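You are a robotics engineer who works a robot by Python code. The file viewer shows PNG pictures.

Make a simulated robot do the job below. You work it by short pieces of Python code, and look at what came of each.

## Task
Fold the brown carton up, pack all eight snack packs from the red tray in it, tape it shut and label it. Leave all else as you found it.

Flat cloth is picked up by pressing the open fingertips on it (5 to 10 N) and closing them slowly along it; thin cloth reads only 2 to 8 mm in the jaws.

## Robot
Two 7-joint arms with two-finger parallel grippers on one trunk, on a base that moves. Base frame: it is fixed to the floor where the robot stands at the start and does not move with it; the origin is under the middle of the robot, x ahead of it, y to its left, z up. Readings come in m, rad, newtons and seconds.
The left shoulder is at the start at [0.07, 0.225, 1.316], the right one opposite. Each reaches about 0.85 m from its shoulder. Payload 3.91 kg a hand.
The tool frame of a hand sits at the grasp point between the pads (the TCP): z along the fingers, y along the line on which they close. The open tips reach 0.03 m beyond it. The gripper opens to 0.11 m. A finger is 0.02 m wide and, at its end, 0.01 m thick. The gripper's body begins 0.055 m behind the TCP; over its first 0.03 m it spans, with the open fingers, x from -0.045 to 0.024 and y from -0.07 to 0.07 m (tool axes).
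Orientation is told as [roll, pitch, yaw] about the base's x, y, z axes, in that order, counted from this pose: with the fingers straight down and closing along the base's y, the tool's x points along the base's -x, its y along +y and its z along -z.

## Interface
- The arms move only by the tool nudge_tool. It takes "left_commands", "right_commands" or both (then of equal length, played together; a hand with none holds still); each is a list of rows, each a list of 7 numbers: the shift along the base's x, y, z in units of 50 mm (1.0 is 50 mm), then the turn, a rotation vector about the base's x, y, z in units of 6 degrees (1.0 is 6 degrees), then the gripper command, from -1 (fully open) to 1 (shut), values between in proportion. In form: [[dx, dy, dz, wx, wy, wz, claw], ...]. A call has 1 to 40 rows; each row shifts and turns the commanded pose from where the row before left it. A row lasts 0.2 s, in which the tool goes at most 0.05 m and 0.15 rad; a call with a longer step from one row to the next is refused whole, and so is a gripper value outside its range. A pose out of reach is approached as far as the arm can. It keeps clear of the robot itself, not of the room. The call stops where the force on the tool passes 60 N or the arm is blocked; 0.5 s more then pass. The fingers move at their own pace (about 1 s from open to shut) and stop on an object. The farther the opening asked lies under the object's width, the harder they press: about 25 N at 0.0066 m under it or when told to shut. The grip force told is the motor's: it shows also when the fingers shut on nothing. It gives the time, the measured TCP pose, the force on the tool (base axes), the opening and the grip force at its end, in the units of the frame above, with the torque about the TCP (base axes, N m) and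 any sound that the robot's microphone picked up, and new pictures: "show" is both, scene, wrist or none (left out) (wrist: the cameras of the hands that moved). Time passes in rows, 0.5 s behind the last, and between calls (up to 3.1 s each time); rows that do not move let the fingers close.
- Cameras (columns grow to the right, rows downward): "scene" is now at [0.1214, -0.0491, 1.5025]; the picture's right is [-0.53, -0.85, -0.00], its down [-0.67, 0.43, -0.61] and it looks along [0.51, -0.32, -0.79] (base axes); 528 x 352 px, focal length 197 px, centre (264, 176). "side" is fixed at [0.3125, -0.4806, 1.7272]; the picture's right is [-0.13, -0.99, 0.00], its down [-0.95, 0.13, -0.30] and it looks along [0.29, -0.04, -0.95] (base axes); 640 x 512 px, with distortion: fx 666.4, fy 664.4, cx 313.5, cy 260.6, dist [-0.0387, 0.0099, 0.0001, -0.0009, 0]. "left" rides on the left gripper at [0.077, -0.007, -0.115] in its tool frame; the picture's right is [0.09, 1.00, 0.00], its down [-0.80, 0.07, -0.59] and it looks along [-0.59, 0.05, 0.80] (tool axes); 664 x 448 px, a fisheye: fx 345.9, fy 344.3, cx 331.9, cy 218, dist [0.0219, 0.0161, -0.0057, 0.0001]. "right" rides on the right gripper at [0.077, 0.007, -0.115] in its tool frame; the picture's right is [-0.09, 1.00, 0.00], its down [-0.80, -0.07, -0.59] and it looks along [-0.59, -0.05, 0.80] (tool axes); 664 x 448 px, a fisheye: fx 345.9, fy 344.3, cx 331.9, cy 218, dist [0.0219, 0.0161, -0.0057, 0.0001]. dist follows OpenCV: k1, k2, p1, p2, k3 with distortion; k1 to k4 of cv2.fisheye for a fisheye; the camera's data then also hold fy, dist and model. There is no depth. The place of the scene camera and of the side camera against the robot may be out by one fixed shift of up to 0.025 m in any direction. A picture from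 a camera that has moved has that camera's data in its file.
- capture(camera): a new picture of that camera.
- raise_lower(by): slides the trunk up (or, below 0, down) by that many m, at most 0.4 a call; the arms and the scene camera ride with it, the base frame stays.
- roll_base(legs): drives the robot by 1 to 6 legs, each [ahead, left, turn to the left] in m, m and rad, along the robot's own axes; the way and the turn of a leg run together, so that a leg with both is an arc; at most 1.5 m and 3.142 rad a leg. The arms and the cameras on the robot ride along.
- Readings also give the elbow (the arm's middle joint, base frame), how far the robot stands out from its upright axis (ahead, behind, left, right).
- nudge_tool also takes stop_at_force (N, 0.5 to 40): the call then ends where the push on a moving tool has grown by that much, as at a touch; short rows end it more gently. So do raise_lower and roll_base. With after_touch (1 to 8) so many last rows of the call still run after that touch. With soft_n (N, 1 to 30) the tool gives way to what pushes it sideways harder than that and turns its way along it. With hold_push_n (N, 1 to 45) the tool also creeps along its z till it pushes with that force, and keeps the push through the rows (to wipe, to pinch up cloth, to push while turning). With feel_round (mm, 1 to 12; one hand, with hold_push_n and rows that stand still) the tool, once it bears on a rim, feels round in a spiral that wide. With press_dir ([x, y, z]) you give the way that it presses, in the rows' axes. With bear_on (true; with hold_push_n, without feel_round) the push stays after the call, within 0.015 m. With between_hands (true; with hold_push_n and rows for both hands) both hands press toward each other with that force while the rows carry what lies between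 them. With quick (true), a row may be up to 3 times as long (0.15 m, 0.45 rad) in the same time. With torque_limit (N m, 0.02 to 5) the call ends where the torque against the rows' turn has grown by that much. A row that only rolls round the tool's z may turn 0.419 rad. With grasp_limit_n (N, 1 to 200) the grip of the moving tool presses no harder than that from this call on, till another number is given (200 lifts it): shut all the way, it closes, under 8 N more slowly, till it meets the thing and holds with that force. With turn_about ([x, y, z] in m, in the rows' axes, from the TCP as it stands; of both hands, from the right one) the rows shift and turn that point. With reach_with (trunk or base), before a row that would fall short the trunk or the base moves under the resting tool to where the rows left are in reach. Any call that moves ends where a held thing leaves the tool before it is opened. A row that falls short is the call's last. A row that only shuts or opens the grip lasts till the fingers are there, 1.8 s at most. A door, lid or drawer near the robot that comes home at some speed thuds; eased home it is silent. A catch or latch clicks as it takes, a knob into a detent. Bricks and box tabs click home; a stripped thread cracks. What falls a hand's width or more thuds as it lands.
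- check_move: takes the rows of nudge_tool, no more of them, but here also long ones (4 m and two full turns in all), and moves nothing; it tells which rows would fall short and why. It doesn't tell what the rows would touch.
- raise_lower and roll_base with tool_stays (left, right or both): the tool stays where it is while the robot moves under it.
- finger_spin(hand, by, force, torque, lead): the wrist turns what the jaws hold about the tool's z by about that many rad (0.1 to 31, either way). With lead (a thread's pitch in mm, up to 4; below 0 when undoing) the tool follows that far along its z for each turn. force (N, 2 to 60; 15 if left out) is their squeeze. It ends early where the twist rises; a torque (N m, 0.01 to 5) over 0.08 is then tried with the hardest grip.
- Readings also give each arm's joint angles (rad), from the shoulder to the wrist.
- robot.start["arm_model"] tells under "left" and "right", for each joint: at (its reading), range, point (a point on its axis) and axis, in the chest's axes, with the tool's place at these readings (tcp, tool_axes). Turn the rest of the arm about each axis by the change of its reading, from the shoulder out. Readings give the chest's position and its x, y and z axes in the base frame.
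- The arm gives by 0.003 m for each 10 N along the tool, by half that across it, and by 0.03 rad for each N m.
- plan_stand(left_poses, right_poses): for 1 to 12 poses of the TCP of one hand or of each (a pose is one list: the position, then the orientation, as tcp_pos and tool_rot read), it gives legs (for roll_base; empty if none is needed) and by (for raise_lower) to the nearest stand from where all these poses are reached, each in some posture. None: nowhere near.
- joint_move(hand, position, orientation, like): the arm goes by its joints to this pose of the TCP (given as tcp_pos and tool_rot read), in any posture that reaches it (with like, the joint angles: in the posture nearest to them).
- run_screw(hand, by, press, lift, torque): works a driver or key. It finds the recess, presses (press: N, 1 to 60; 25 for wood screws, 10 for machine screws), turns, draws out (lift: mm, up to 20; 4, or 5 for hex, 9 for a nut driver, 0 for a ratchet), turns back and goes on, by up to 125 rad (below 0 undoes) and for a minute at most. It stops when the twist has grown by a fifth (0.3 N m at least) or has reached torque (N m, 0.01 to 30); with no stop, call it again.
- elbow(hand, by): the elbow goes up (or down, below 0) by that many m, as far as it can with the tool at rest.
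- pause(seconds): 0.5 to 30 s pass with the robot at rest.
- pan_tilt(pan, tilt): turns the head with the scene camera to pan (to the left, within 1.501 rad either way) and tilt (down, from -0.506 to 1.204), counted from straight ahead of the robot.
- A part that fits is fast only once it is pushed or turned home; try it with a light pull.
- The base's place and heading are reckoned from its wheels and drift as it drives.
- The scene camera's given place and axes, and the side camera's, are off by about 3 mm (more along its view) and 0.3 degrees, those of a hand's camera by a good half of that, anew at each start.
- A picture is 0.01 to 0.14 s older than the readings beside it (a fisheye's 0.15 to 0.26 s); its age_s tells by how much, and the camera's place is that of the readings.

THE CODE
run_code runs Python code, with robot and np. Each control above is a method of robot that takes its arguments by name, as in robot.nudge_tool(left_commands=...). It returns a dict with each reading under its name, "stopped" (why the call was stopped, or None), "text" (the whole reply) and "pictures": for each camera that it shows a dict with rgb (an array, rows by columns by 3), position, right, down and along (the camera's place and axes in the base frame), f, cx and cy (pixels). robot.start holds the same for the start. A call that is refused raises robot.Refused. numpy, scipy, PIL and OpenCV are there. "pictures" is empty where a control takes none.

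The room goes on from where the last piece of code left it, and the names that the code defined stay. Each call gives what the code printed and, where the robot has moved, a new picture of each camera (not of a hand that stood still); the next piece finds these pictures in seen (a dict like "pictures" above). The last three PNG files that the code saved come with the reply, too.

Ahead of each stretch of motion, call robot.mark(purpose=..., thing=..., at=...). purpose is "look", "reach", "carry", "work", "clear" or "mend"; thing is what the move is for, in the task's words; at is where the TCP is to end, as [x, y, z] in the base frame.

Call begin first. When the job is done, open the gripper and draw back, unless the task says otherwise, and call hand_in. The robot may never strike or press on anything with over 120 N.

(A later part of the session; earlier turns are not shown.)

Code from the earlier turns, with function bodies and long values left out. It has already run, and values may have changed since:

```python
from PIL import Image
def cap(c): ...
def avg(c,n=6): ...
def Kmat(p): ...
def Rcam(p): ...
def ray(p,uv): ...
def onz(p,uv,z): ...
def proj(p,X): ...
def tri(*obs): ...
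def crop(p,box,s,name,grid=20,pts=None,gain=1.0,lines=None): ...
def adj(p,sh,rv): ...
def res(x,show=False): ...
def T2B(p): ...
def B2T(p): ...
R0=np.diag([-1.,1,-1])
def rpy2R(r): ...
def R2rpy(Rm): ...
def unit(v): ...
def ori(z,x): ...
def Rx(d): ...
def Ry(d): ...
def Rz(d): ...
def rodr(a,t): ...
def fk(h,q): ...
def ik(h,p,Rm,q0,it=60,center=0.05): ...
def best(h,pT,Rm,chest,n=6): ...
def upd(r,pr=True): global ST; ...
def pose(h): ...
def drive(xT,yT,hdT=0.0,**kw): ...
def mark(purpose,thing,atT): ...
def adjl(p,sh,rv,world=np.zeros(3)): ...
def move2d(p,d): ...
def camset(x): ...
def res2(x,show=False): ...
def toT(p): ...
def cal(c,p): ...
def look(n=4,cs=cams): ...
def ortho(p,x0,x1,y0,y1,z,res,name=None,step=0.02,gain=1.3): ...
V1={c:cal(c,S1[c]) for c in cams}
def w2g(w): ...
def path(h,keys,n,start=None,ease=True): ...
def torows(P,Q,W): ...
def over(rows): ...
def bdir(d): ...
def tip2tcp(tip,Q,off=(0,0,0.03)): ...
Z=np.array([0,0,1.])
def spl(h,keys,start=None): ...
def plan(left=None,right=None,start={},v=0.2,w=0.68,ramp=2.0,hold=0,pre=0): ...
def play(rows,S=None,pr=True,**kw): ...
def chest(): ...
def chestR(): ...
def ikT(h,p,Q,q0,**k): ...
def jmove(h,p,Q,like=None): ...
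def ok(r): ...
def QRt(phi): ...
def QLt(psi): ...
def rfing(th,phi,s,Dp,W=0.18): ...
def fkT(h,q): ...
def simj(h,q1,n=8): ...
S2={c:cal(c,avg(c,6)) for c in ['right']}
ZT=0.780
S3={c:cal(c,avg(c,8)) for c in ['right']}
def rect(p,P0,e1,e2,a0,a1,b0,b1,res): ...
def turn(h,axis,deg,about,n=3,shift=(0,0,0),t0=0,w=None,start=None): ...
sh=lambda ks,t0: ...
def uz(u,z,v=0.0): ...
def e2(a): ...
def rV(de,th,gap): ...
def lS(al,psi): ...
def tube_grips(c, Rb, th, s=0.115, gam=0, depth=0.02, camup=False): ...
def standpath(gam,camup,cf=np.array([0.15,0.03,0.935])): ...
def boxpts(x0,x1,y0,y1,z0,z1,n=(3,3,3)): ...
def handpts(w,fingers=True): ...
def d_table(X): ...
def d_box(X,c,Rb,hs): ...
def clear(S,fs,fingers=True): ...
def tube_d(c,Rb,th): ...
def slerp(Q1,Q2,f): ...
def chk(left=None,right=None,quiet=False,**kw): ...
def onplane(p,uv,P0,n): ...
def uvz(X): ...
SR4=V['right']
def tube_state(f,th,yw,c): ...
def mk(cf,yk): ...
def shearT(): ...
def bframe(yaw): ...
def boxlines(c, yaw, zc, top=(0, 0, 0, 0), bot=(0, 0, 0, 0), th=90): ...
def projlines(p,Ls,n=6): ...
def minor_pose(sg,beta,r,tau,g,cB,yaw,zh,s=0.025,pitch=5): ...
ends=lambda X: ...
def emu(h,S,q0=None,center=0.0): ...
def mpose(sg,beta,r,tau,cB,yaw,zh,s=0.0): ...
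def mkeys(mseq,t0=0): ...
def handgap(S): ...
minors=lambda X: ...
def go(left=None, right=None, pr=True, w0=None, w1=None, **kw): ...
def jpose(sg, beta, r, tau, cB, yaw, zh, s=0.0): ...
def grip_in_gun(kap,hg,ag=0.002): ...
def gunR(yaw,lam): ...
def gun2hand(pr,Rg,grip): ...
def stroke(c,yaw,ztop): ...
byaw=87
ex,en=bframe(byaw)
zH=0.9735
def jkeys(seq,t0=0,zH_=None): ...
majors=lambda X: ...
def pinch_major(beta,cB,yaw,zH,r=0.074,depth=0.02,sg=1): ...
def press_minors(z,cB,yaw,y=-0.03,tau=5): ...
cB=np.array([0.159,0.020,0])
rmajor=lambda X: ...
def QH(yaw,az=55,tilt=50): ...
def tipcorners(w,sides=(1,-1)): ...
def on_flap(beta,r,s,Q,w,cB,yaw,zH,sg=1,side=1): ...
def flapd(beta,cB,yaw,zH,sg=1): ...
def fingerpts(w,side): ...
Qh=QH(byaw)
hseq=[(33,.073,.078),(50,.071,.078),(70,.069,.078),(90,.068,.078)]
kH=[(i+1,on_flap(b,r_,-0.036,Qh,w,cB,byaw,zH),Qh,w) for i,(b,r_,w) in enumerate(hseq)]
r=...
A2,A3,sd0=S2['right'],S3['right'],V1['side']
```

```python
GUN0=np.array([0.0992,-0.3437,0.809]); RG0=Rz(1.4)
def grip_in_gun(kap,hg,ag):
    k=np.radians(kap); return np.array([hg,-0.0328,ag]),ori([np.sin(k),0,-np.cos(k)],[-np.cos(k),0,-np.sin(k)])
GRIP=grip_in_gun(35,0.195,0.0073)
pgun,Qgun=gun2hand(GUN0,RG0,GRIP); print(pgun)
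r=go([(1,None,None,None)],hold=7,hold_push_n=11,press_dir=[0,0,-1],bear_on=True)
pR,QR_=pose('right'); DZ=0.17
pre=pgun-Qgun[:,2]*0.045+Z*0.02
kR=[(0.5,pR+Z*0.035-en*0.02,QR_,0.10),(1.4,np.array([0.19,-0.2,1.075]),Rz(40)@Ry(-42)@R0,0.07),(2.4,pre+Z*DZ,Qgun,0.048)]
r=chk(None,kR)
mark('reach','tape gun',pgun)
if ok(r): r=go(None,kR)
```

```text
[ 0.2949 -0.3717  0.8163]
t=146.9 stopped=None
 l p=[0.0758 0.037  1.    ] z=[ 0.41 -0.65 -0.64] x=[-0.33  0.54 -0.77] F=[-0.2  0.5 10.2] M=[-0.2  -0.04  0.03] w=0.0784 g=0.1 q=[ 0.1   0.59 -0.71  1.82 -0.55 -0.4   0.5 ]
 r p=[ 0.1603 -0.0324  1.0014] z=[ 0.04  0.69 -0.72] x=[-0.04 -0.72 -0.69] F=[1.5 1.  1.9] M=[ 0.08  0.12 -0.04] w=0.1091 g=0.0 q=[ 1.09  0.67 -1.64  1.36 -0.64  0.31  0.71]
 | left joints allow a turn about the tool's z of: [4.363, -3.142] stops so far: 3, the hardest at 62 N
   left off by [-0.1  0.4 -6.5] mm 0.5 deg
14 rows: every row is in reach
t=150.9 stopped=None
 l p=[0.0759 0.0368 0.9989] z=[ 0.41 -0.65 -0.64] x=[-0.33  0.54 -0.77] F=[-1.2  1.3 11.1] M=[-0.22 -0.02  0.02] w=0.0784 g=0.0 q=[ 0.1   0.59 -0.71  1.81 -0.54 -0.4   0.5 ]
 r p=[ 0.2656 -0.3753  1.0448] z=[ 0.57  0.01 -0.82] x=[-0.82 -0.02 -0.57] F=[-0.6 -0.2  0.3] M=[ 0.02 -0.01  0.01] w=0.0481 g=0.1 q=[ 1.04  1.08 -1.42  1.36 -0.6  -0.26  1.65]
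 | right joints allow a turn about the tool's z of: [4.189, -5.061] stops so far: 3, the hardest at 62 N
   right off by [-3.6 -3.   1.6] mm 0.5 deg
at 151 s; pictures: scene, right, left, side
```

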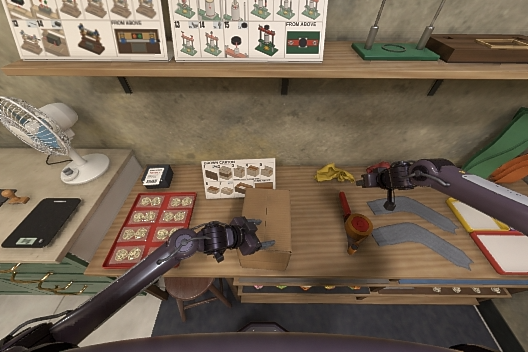

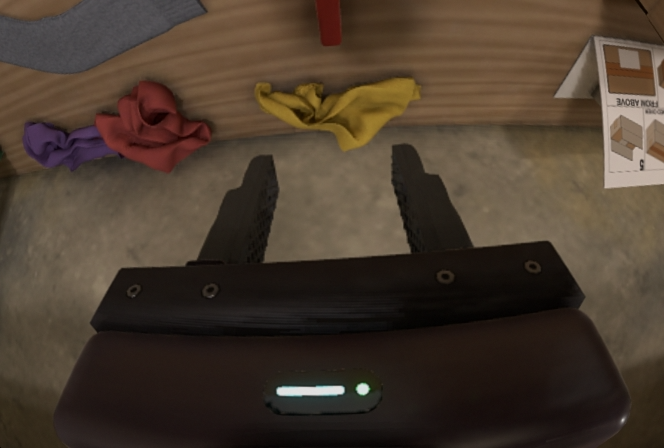

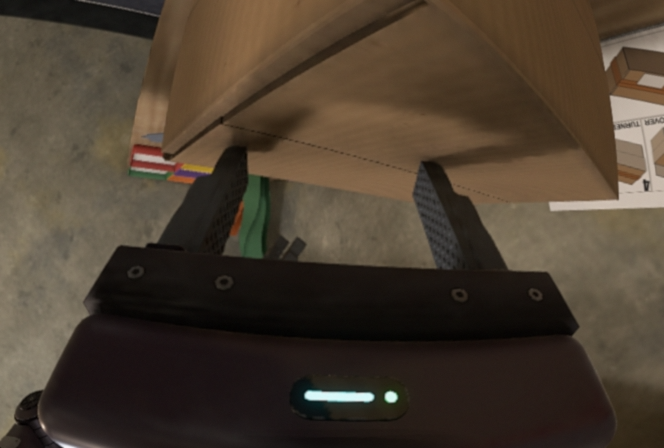

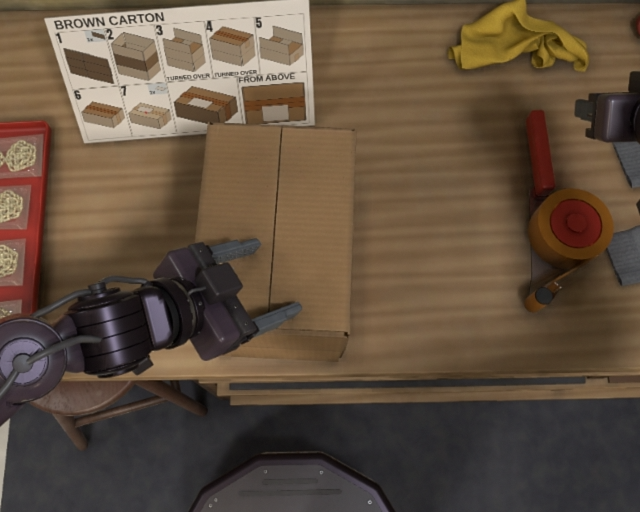

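```python
r=upd(robot.raise_lower(by=-DZ,tool_stays='left')); print(chest())
V=look(5)
crop(V['right'],(200,0,470,270),4,'a.png',grid=10,gain=1.6,pts=proj(V['right'],[GUN0+RG0@[h_,-0.0328+s*0.01,0.016] for h_ in (0.165,0.2,0.25,0.293) for s in(-1,1)]))
crop(V['side'],(170,90,400,380),4.5,'b.png',grid=10,gain=1.2,lines=projlines(V['side'],boxlines(cB,byaw,0.922,top=(90,90,90,90),bot=None)))
```

```text
t=153.8 stopped=None
 l p=[0.0755 0.0374 1.0001] z=[ 0.41 -0.65 -0.64] x=[-0.33  0.54 -0.77] F=[-1.  -1.  10.9] M=[-0.26  0.04 -0.03] w=0.0784 g=0.1 q=[ 0.32  0.64 -0.54  2.18 -1.05 -0.56  1.09]
 r p=[ 0.2662 -0.3732  0.8751] z=[ 0.57  0.02 -0.82] x=[-0.82 -0.02 -0.57] F=[ 0.7  1.  -0.6] M=[-0.01 -0.01  0.02] w=0.0481 g=0.0 q=[ 1.06  1.09 -1.44  1.37 -0.59 -0.25  1.66]
 | stops so far: 3, the hardest at 62 N
[-0.3541  0.0227  1.2693]
at 154 s; pictures: scene, right, side, a.png, b.png
```

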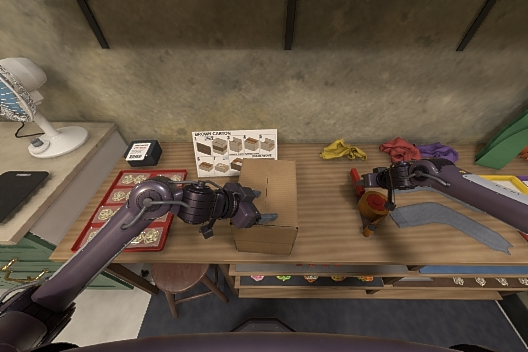

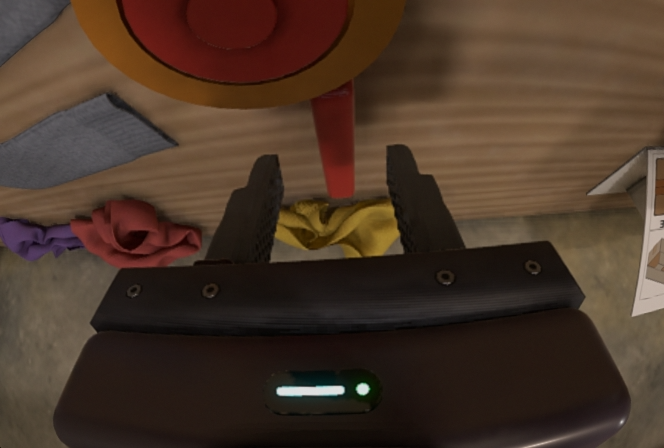

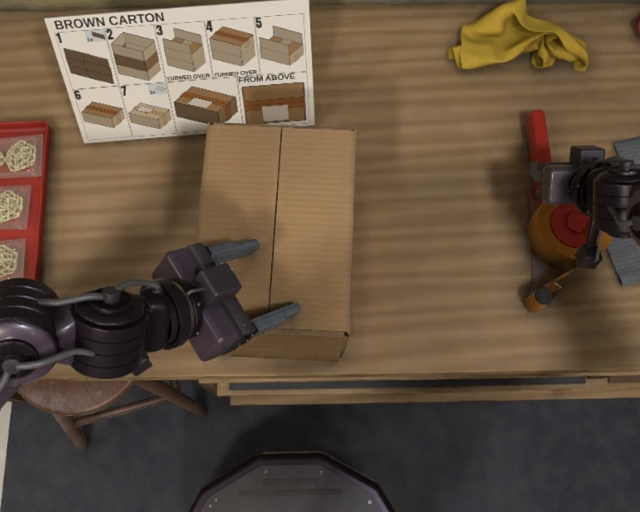

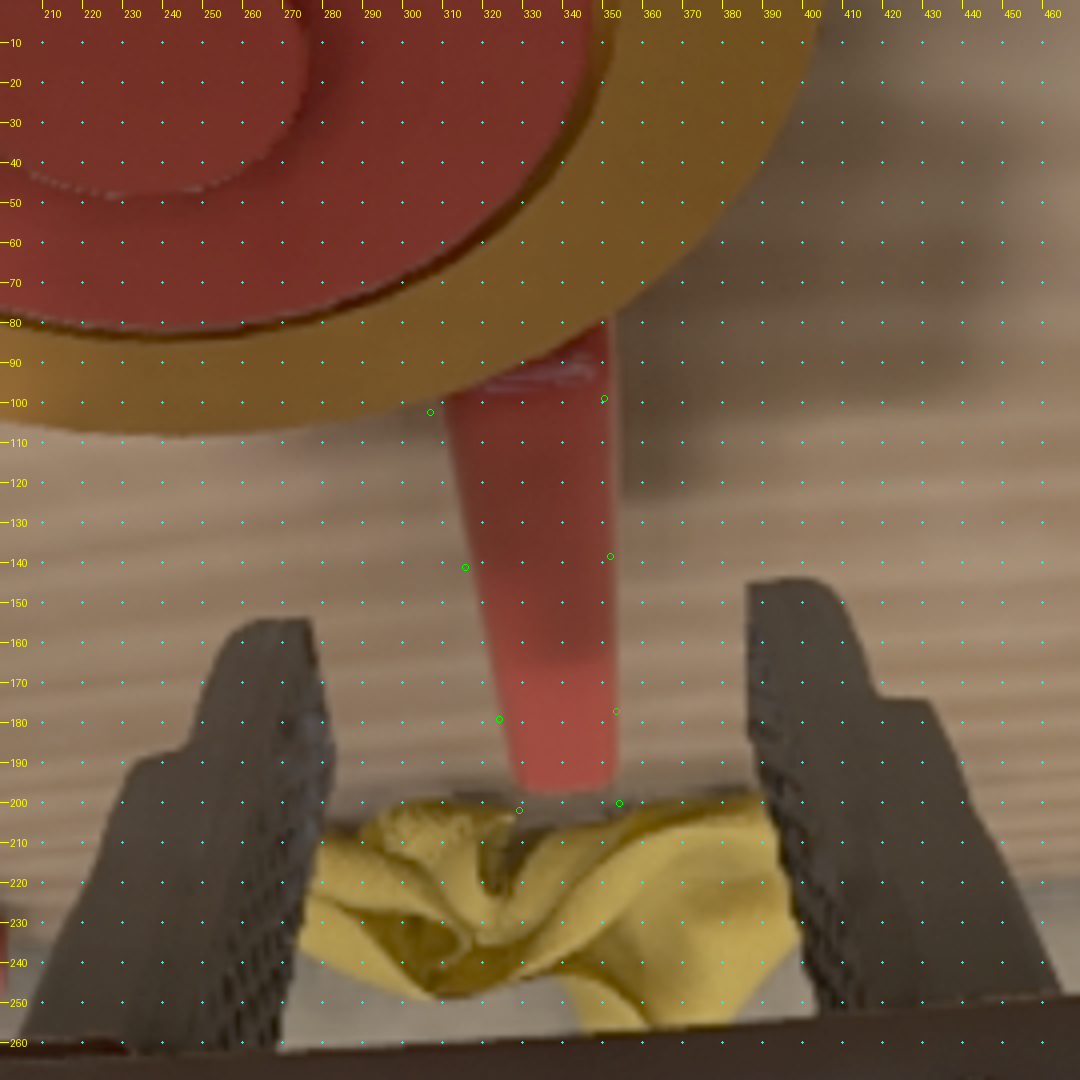

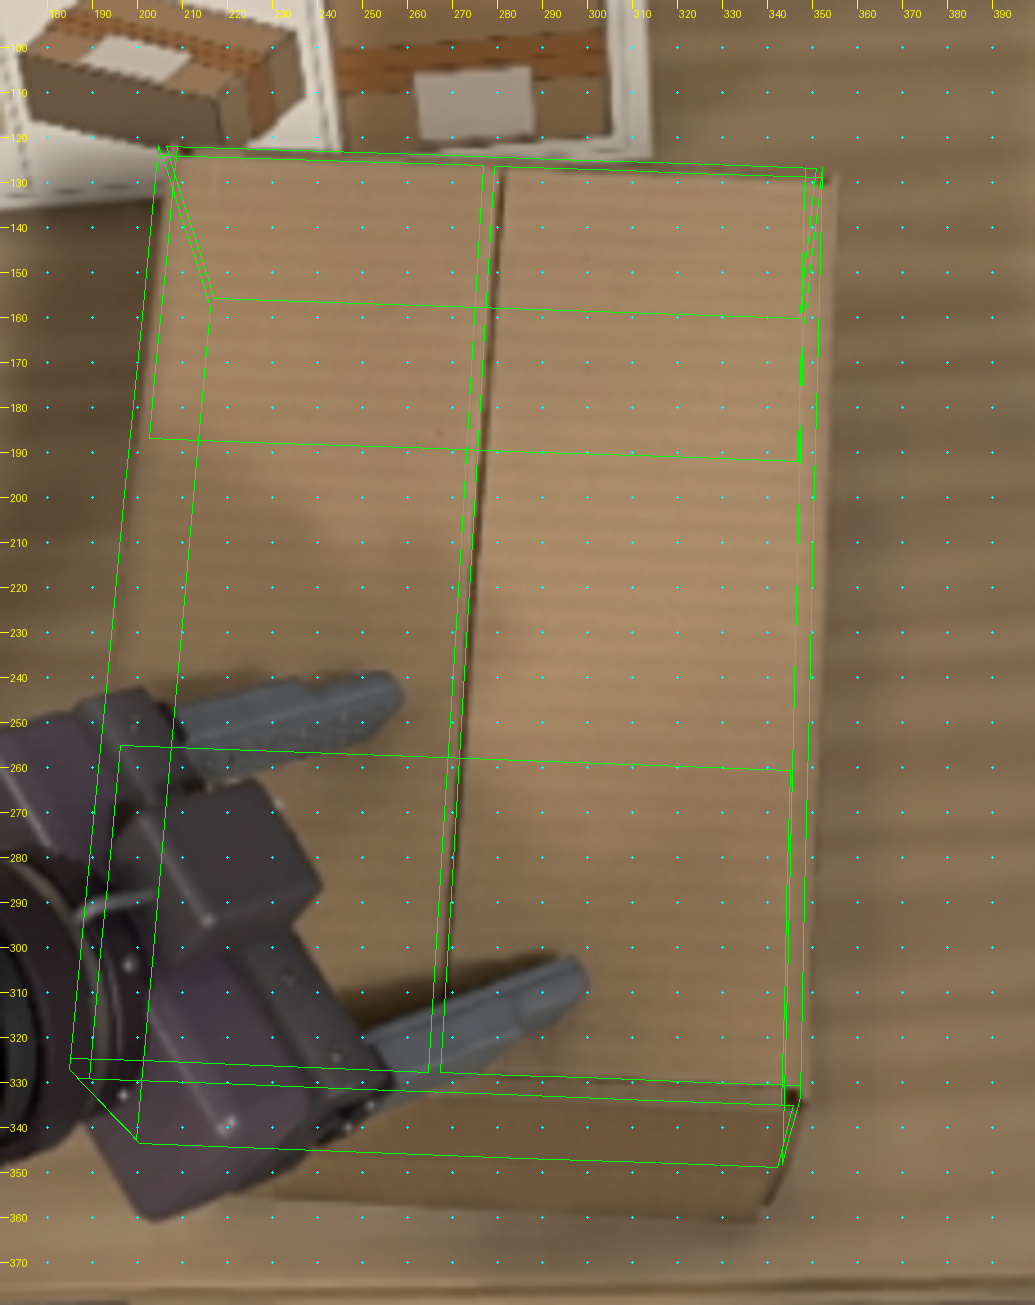

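```python
cB=np.array([0.1585,0.0168,0]); byaw=86.8; ex,en=bframe(byaw)
GUN0=np.array([0.0987,-0.3432,0.809]); pgun,Qgun=gun2hand(GUN0,RG0,GRIP)
mark('reach','tape gun',pgun)
r=go(None,[(1,pgun-Qgun[:,2]*0.025+Z*0.003,Qgun,0.042),(2,pgun,Qgun,0.038)],v=0.05,w1={'right':0.0})
pR,QR_=pose('right')
```

```text
t=156.8 stopped=None
 l p=[0.0756 0.0374 1.0001] z=[ 0.41 -0.65 -0.64] x=[-0.33  0.54 -0.77] F=[ 0.7  0.3 11.5] M=[-0.24 -0.01  0.02] w=0.0784 g=0.0 q=[ 0.32  0.64 -0.54  2.18 -1.04 -0.56  1.09]
 r p=[ 0.2949 -0.3721  0.8152] z=[ 0.58  0.01 -0.82] x=[-0.82 -0.02 -0.58] F=[0.2 0.9 0.3] M=[ 0.09  0.14 -0.04] w=0.0218 g=25.2 q=[ 0.99  0.91 -1.46  1.09 -0.48 -0.19  1.58]
 | right joints allow a turn about the tool's z of: [5.934, -5.236] stops so far: 3, the hardest at 62 N
   right off by [ 0.5 -0.9 -1.1] mm 0.2 deg
at 157 s; pictures: scene, right, side
```

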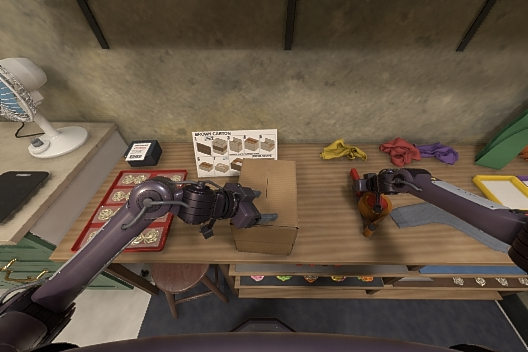

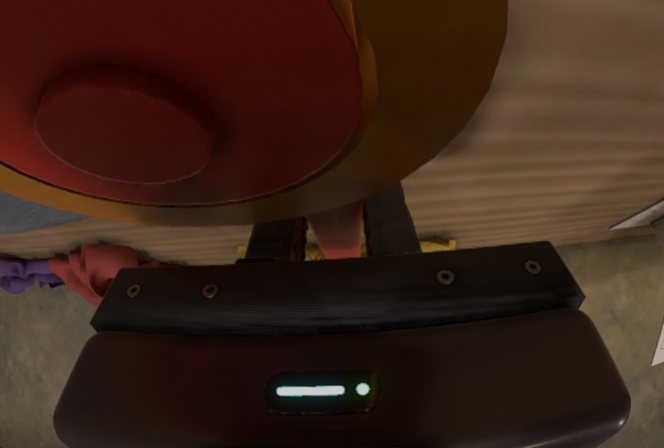

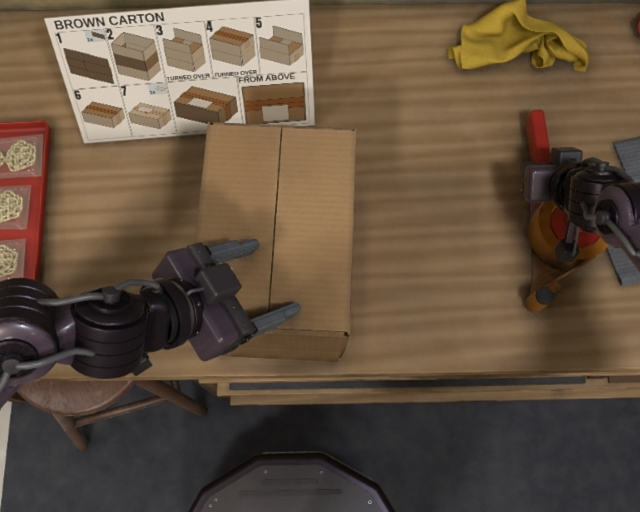

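```python
GRIP=(RG0.T@(pR-GUN0),RG0.T@QR_); print(GRIP)
REF=look(4,['right'])['right']
sc=V['scene']; print(sc['position'])
crop(sc,(130,290,400,352),5,'a.png',grid=10,gain=1.8)
for z in (1.25,1.15,1.05): print(z,onz(sc,[(264,332),(200,334),(330,334)],z)[:,:2].round(3).tolist())
def gunpts():
    P=[]
    for a in np.linspace(0,6.283,16,endpoint=False):
        for z in (-0.029,0.027): P+=[[0.012*np.cos(a),0.012*np.sin(a),z],[0.1046+0.055*np.cos(a),-0.0606+0.055*np.sin(a),z]]
    return np.vstack([P,boxpts(0.16,0.293,-0.044,-0.022,-0.016,0.016,(5,2,2)),[[0.0102,-0.0256,z] for z in(-0.026,0.026)]])
def gunpose(): p,Q=pose('right'); Rg=Q@GRIP[1].T; return p-Rg@GRIP[0],Rg
def gk(t,pr,Rg): return (t,*gun2hand(np.array(pr),Rg,GRIP),None)
def gclear(S,f): 
    out=[]
    for p,Q in zip(S[0],S[1]):
        Rg=Q@GRIP[1].T; out.append(f(p-Rg@GRIP[0]+gunpts()@Rg.T).min())
    return np.round(out,3)
ZTOP=0.9765
def bp(s,z,n=0): return np.array([cB[0],cB[1],z])+ex*s+en*n
for cz in (1.27,1.22,1.17):
  for dx in (0,0.03):
    ch=np.array([-0.354+dx,0.023,cz]); q=np.array([1.2,0.4,-1.2,0.9,-0.6,1,0.7]); s=''
    for p,l_ in [(bp(0.158,ZTOP-0.04),-10),(bp(0.158,ZTOP-0.04),0),(bp(0.14,ZTOP+0.012),0),(bp(0,ZTOP+0.012),20),(bp(-0.13,ZTOP+0.012),50),(bp(-0.146,ZTOP-0.04),50),(bp(-0.155,ZTOP-0.04),20)]:
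        P_,Q_=gun2hand(p,gunR(byaw,l_),GRIP); q,e,mg,pts=ik('right',P_-ch,Q_,q); s+=' %.3f(%.1f)'%(mg if e<0.002 else -e,q[3])
    print(cz,dx,s)
```

```text
(array([ 0.1954, -0.0337,  0.0062]), array([[-0.8173, -0.0008,  0.5761],
       [-0.0021,  1.    , -0.0015],
       [-0.5761, -0.0025, -0.8173]]))
[-0.2208  0.0233  1.4531]
1.25 [[-0.209, 0.023], [-0.211, 0.074], [-0.21, -0.031]]
1.15 [[-0.204, 0.022], [-0.206, 0.099], [-0.205, -0.057]]
1.05 [[-0.198, 0.022], [-0.202, 0.124], [-0.2, -0.084]]
1.27 0  -0.031(0.4) -0.010(0.0) 0.618(0.7) 0.849(1.7) 0.289(2.2) 0.380(2.1) 0.443(2.1)
1.27 0.03  0.305(0.3) 0.579(0.6) 0.739(0.9) 0.724(1.8) 0.206(2.3) 0.305(2.2) 0.357(2.2)
1.22 0  -0.009(0.0) 0.414(0.4) 0.686(0.8) 0.765(1.7) 0.187(2.3) 0.250(2.3) 0.324(2.2)
1.22 0.03  0.575(0.6) 0.679(0.8) 0.754(1.0) 0.653(1.9) 0.103(2.4) 0.177(2.3) 0.242(2.3)
1.17 0  0.364(0.4) 0.602(0.6) 0.707(0.9) 0.715(1.8) 0.114(2.4) 0.147(2.4) 0.235(2.3)
1.17 0.03  0.638(0.7) 0.702(0.9) 0.747(1.1) 0.605(1.9) 0.038(2.5) 0.077(2.4) 0.158(2.4)
at 157 s; pictures: a.png
```

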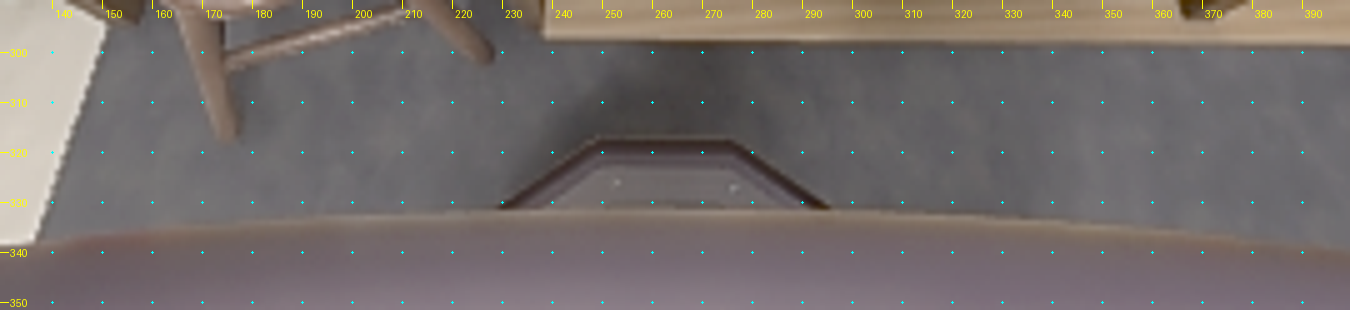

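```python
DZ=0.08; R1=gunR(byaw,0); pS=bp(0.166,ZTOP-0.036)
kR=[gk(0.6,GUN0+[0.002,0.004,0.055],slerp(RG0,R1,0.03)),gk(1.6,[0.21,-0.27,0.95],slerp(RG0,R1,0.45)),gk(2.5,[0.315,-0.13,1.01],slerp(RG0,R1,0.9)),gk(3.2,pS+Z*DZ,R1)]
rows,S=plan(None,kR,v=0.12,w=0.5)
boxd=lambda X:d_box(X,cB+Z*(ZT+ZTOP)/2,np.c_[ex,en,Z],[0.1335,0.0935,(ZTOP-ZT)/2])
cardc=np.array([0.4256,0.149,0.874]); cu=unit([0.099,0.007,0.173]); cw=unit([-0.026,0.358,0]); cardd=lambda X:d_box(X,cardc,np.c_[cw,cu,np.cross(cw,cu)],[0.18,0.1,0.003])
print(gclear(S['right'],boxd)); print(gclear(S['right'],d_table)); print(gclear(S['right'],cardd).min()); clear(S,{'box':boxd})
r=chk(None,kR,v=0.12,w=0.5)
mark('carry','tape gun',gun2hand(pS,R1,GRIP)[0])
if ok(r): r=go(None,kR,v=lambda t:0.06 if t<0.6 else 0.13,w=0.5,hold=2)
```

```text
[0.257 0.257 0.255 0.252 0.249 0.242 0.231 0.219 0.206 0.193 0.179 0.166 0.153 0.141 0.13  0.123 0.119 0.114 0.101 0.087 0.071 0.055 0.04  0.037 0.042 0.044
 0.045 0.044 0.043]
[0.    0.011 0.032 0.052 0.069 0.08  0.089 0.097 0.104 0.111 0.117 0.124 0.132 0.14  0.148 0.156 0.163 0.17  0.178 0.186 0.194 0.203 0.212 0.217 0.221 0.225
 0.227 0.228 0.229]
0.129
right box min 0.089 at row 28 of 28 last 0.089
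28 rows: every row is in reach
t=164.2 stopped=None
 l p=[0.0758 0.0379 1.0001] z=[ 0.41 -0.65 -0.64] x=[-0.33  0.54 -0.77] F=[ 0.2 -0.8 11.8] M=[-0.28  0.04 -0.02] w=0.0784 g=0.2 q=[ 0.32  0.64 -0.54  2.18 -1.04 -0.56  1.09]
 r p=[0.3556 0.0021 1.2188] z=[0.04 0.82 0.57] x=[ 0.03  0.57 -0.82] F=[ 0.6  0.1 -3.9] M=[ 0.03  0.07 -0.02] w=0.0218 g=24.7 q=[ 1.16  0.17 -0.97  0.51  0.04  1.38  1.33]
 | right joints allow a turn about the tool's z of: [2.269, -4.712] stops so far: 3, the hardest at 62 N
   right off by [-1.9  2.7  2.9] mm 0.4 deg
at 164 s; pictures: scene, right, side
```

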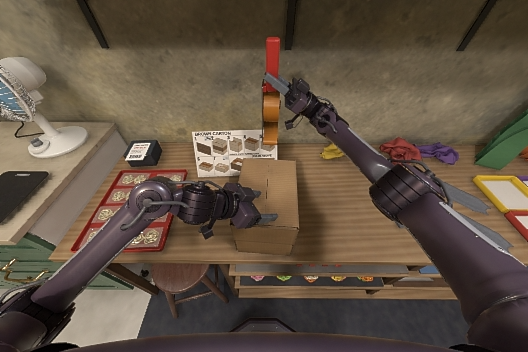

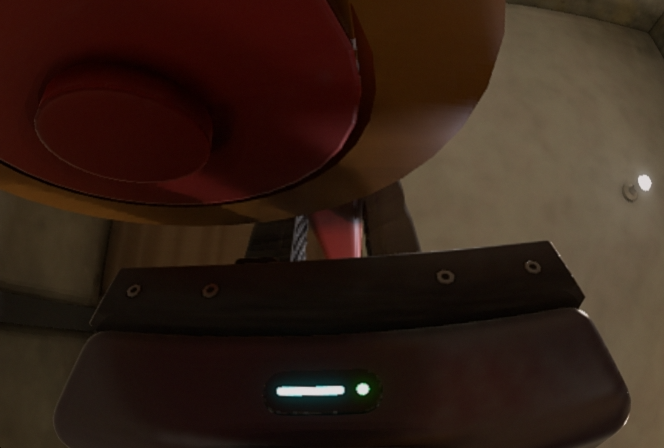

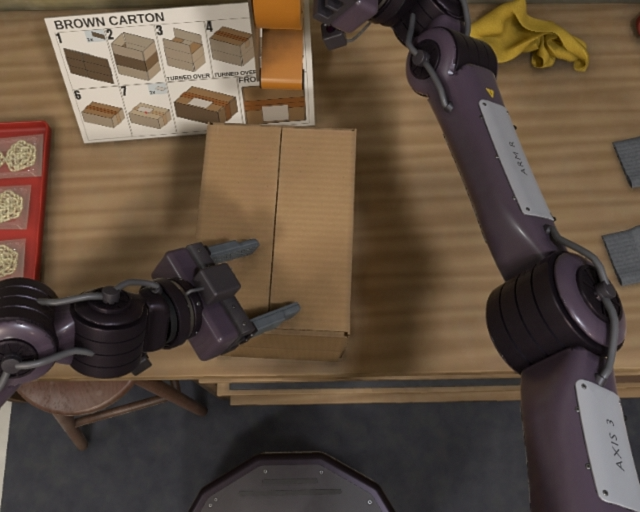

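```python
import inspect
print(pose('left'),pose('right'),chest())
print(GRIP)
```

```text
(array([0.0758, 0.0379, 1.0001]), array([[-0.3343,  0.8489,  0.4094],
       [ 0.5406,  0.5285, -0.6545],
       [-0.772 ,  0.0025, -0.6356]])) (array([0.3556, 0.0021, 1.2188]), array([[ 0.0321, -0.9985,  0.0436],
       [ 0.5702,  0.0541,  0.8198],
       [-0.8209, -0.0015,  0.5711]])) [-0.3516  0.0243  1.2686]
(array([ 0.1954, -0.0337,  0.0062]), array([[-0.8173, -0.0008,  0.5761],
       [-0.0021,  1.    , -0.0015],
       [-0.5761, -0.0025, -0.8173]]))
at 164 s; pictures: none, as the robot has not moved
```

```python
V=look(3)
for c in V: print(c,V[c]['rgb'].shape)
a=V['side']['rgb']; Image.fromarray(a).resize((1280,1024),Image.BICUBIC).save('side.png')
Image.fromarray(V['scene']['rgb']).resize((1056,704),Image.BICUBIC).save('scene.png')
Image.fromarray(np.concatenate([V['left']['rgb'],V['right']['rgb']],1)).save('hands.png')
print(gunpose(), pS)
```

```text
side (512, 640, 3)
scene (352, 528, 3)
left (448, 664, 3)
right (448, 664, 3)
(array([0.3224, 0.0088, 1.0233]), array([[-0.0004, -0.9987, -0.0517],
       [ 0.0062,  0.0516, -0.9986],
       [ 1.    , -0.0007,  0.0062]])) [0.3242 0.0075 0.9405]
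at 164 s; pictures: side.png, scene.png, hands.png
```

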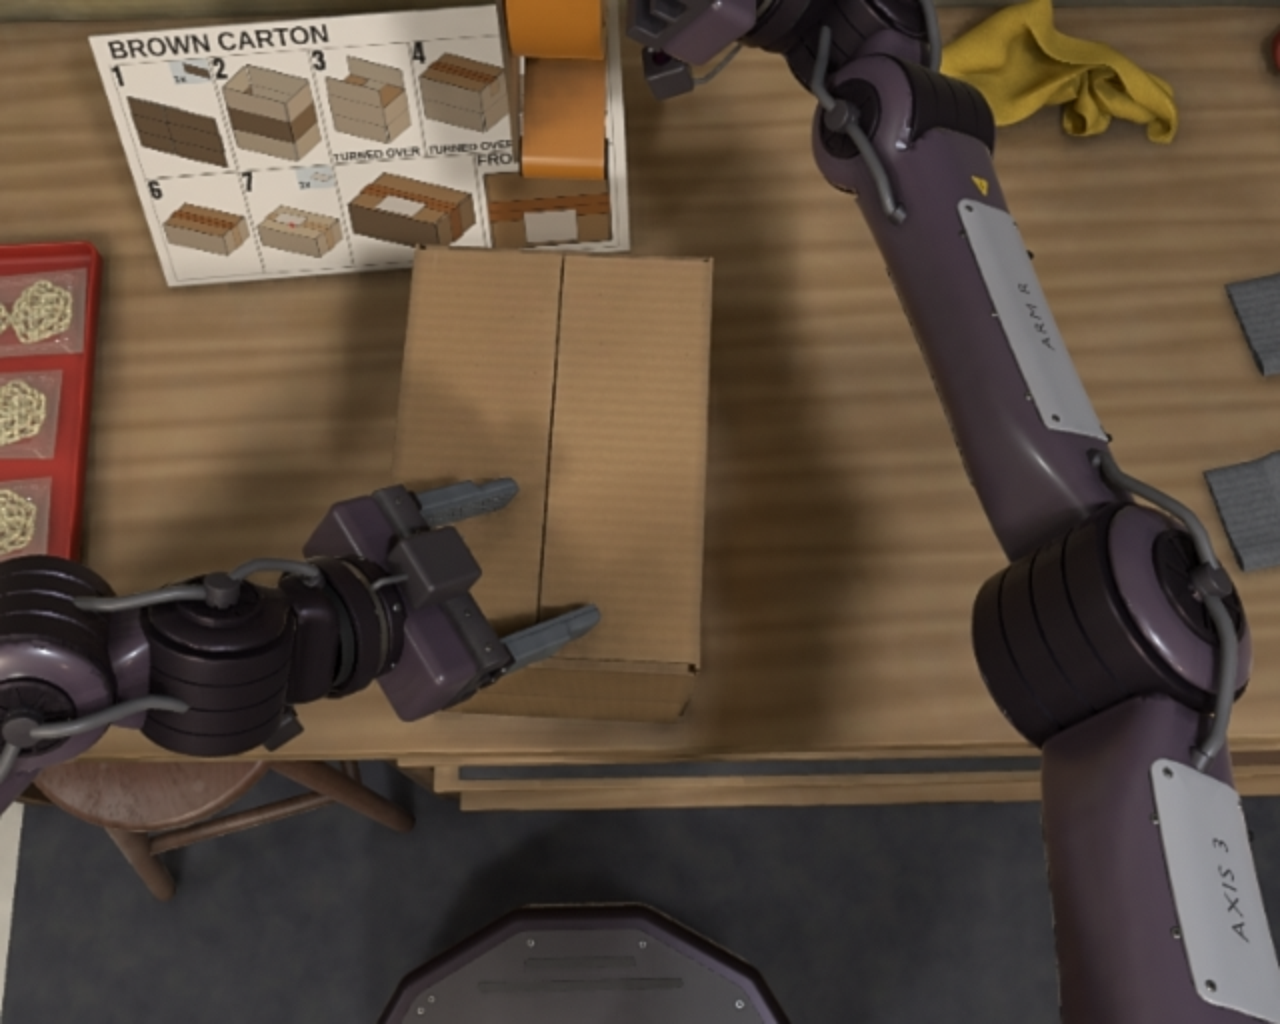

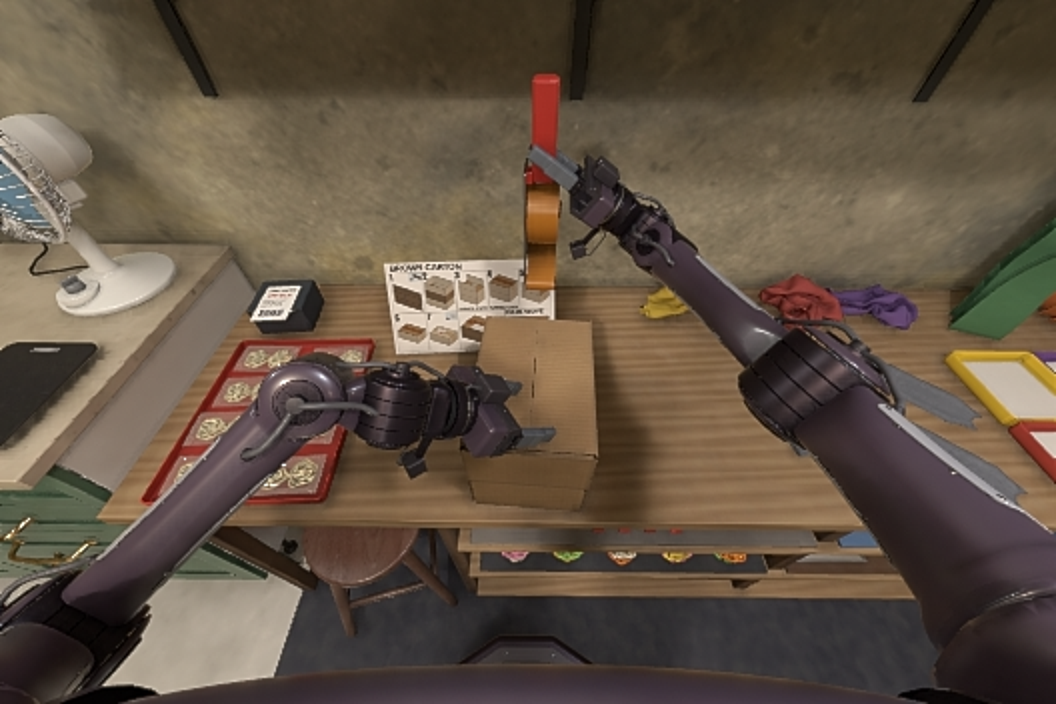

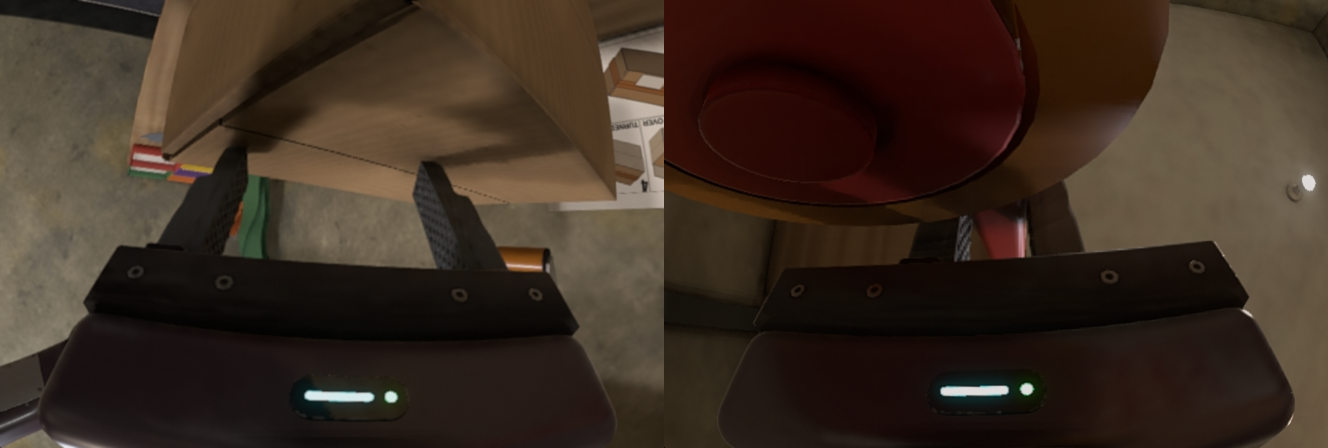

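```python
p,Q=pose('right')
mark('reach','carton end wall with the tape gun',p-Z*0.082)
r=upd(robot.raise_lower(by=-0.082,tool_stays='left'))
print(gunpose()[0],chest())
V=look(2)
Image.fromarray(V['side']['rgb']).resize((1280,1024),Image.BICUBIC).save('side.png')
```

```text
t=166.1 stopped=None
 l p=[0.0754 0.0386 1.0008] z=[ 0.41 -0.65 -0.64] x=[-0.33  0.54 -0.77] F=[ 0.6  0.3 11.5] M=[-0.25  0.02  0.01] w=0.0784 g=0.0 q=[ 0.59  0.59 -0.5   2.26 -1.36 -0.5   1.48]
 r p=[0.3558 0.0027 1.1362] z=[0.04 0.82 0.57] x=[ 0.03  0.57 -0.82] F=[-0.4 -0.4 -5.2] M=[-0.05  0.09 -0.03] w=0.0218 g=24.8 q=[ 1.16  0.17 -0.98  0.52  0.1   1.37  1.38]
 | stops so far: 3, the hardest at 62 N
[0.3226 0.0093 0.9407] [-0.3508  0.0229  1.1851]
at 166 s; pictures: scene, right, side, side.png
```

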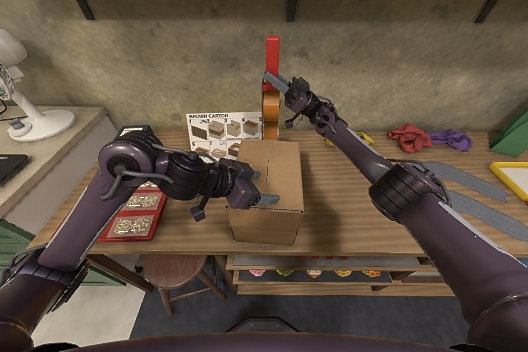

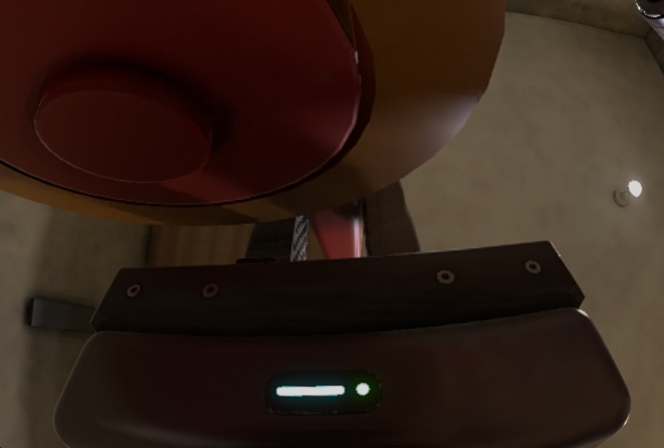

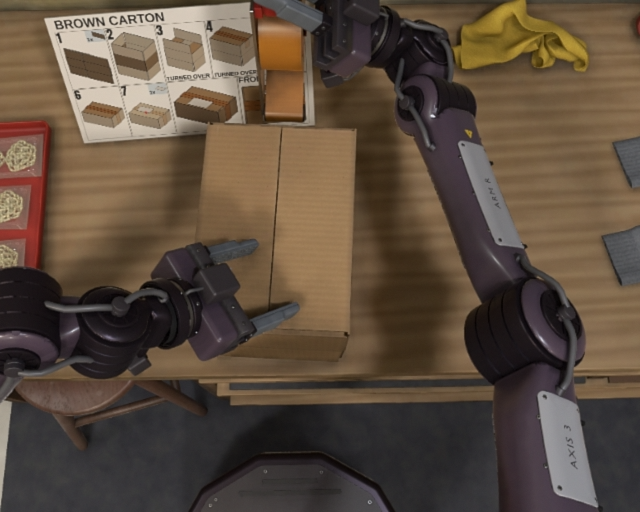

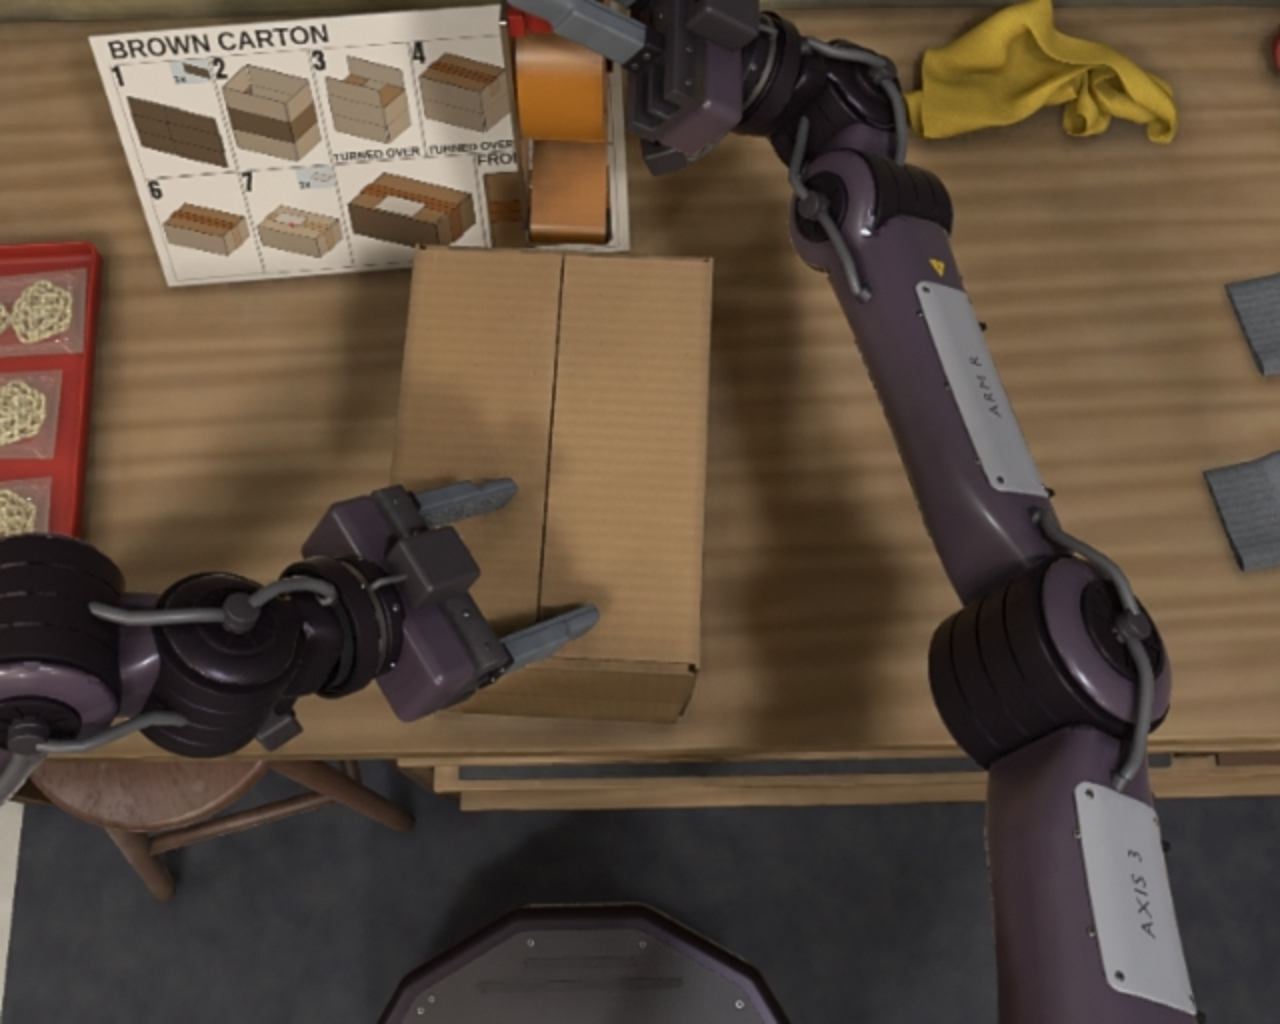

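```python
pr_,Rg=gunpose()
Rg0=gunR(byaw,0)
tg=bp(0.139,ZTOP-0.038,0.001)
mark('work','tape on the far end wall',gun2hand(tg,Rg0,GRIP)[0])
r=go(None,[gk(1,tg,Rg0)],v=0.02,hold=0,stop_at_force=2.5)
pr_,Rg=gunpose(); print((pr_-bp(0,0))@ex,(pr_-bp(0,0))@en,pr_[2])
V=look(2)
crop(V['side'],(180,0,400,200),4,'side.png')
```

```text
t=168.5 stopped=stopped in row 8 (right hand): the force on the tool changed by as much as was asked; the commanded pose now lies on the row's line, as far along as the tool got
 l p=[0.0754 0.0384 1.0008] z=[ 0.41 -0.65 -0.64] x=[-0.33  0.54 -0.77] F=[ 0.2 -0.6 12. ] M=[-0.25 -0.02 -0.01] w=0.0784 g=0.0 q=[ 0.59  0.59 -0.5   2.26 -1.36 -0.5   1.48]
 r p=[0.3331 0.0006 1.1348] z=[0.04 0.82 0.58] x=[ 0.04  0.57 -0.82] F=[ 2.  -1.  -3.6] M=[-0.03 -0.17 -0.06] w=0.0218 g=25.0 q=[ 1.07  0.28 -0.98  0.76  0.12  1.27  1.38]
 | right joints allow a turn about the tool's z of: [2.618, -5.236] stops so far: 3, the hardest at 62 N stopped in row 8 (right hand): the force on the tool changed by as much as was asked; the commanded pose now lies on the row's line, as far along as the tool got
0.14346191563672095 -0.00048213938917055985 0.9390211643136386
at 168 s; pictures: scene, right, side, side.png
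```

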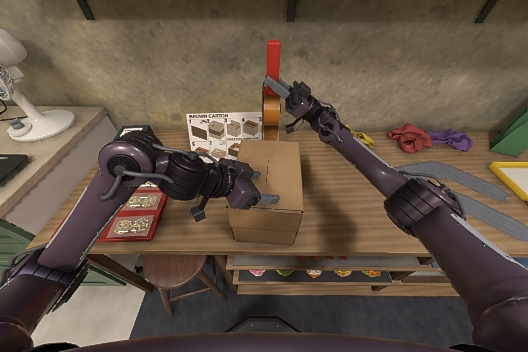

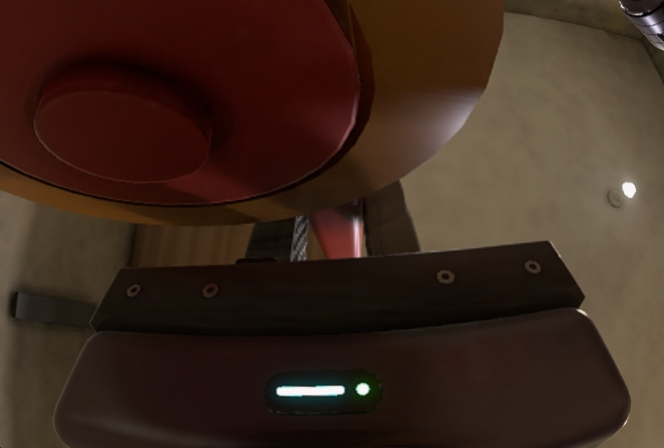

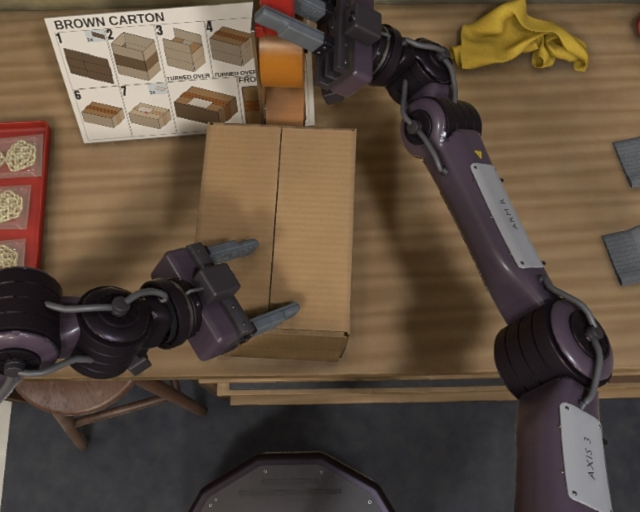

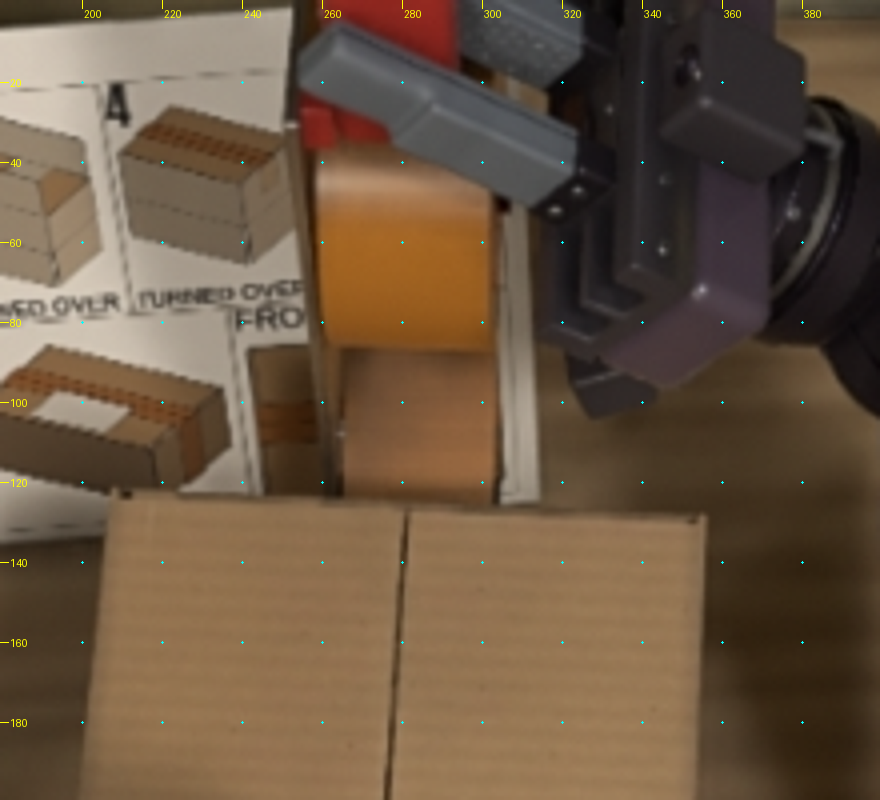

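```python
n0=0.001
ks=[gk(0.3,bp(0.1420,ZTOP-0.034,n0),Rg0),gk(1,bp(0.1420,ZTOP-0.015,n0),Rg0),gk(1.6,bp(0.1420,ZTOP-0.002,n0),Rg0)]
for i,a in enumerate((25,50,75)):
    a=np.radians(a); ks.append(gk(1.8+0.2*i,bp(0.1335+0.009*np.cos(a),ZTOP+0.009*np.sin(a),n0),gunR(byaw,1*(i+1))))
ks+=[gk(2.6,bp(0.126,ZTOP+0.009,n0),gunR(byaw,4)),gk(4.0,bp(0.085,ZTOP+0.009,n0),gunR(byaw,8))]
print(ok(chk(None,ks,v=0.025)))
mark('work','tape along the bottom seam',ks[-1][1])
r=go(None,ks,v=0.025,hold=2,stop_at_force=14)
def rep():
    pr_,Rg=gunpose(); print('roller s,n,dz',round((pr_-bp(0,0))@ex,4),round((pr_-bp(0,0))@en,4),round(pr_[2]-ZTOP,4),'lam',round(np.degrees(np.arctan2(-Rg[:,0]@ex,Rg[2,0])),1))
rep()
V=look(2)
crop(V['side'],(180,40,400,240),4,'side.png')
```

```text
27 rows: every row is in reach
True
t=174.6 stopped=None
 l p=[0.0754 0.0383 1.0008] z=[ 0.41 -0.65 -0.64] x=[-0.33  0.54 -0.77] F=[ 0.7 -0.3 11.7] M=[-0.25  0.03  0.02] w=0.0784 g=0.1 q=[ 0.59  0.59 -0.5   2.26 -1.36 -0.5   1.48]
 r p=[0.2467 0.0075 1.1826] z=[-0.02  0.82  0.58] x=[ 0.14  0.57 -0.81] F=[-0.5 -0.1 -1.6] M=[-0.05  0.07  0.  ] w=0.0218 g=25.2 q=[ 0.96  0.52 -0.96  1.32  0.14  1.04  1.31]
 | right joints allow a turn about the tool's z of: [2.793, -5.236] heard: rip stops so far: 3, the hardest at 62 N
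   right off by [-2.5  1.  -1.1] mm 0.9 deg
roller s,n,dz 0.0797 0.0029 0.008 lam 7.2
at 175 s; pictures: scene, right, side, side.png
```

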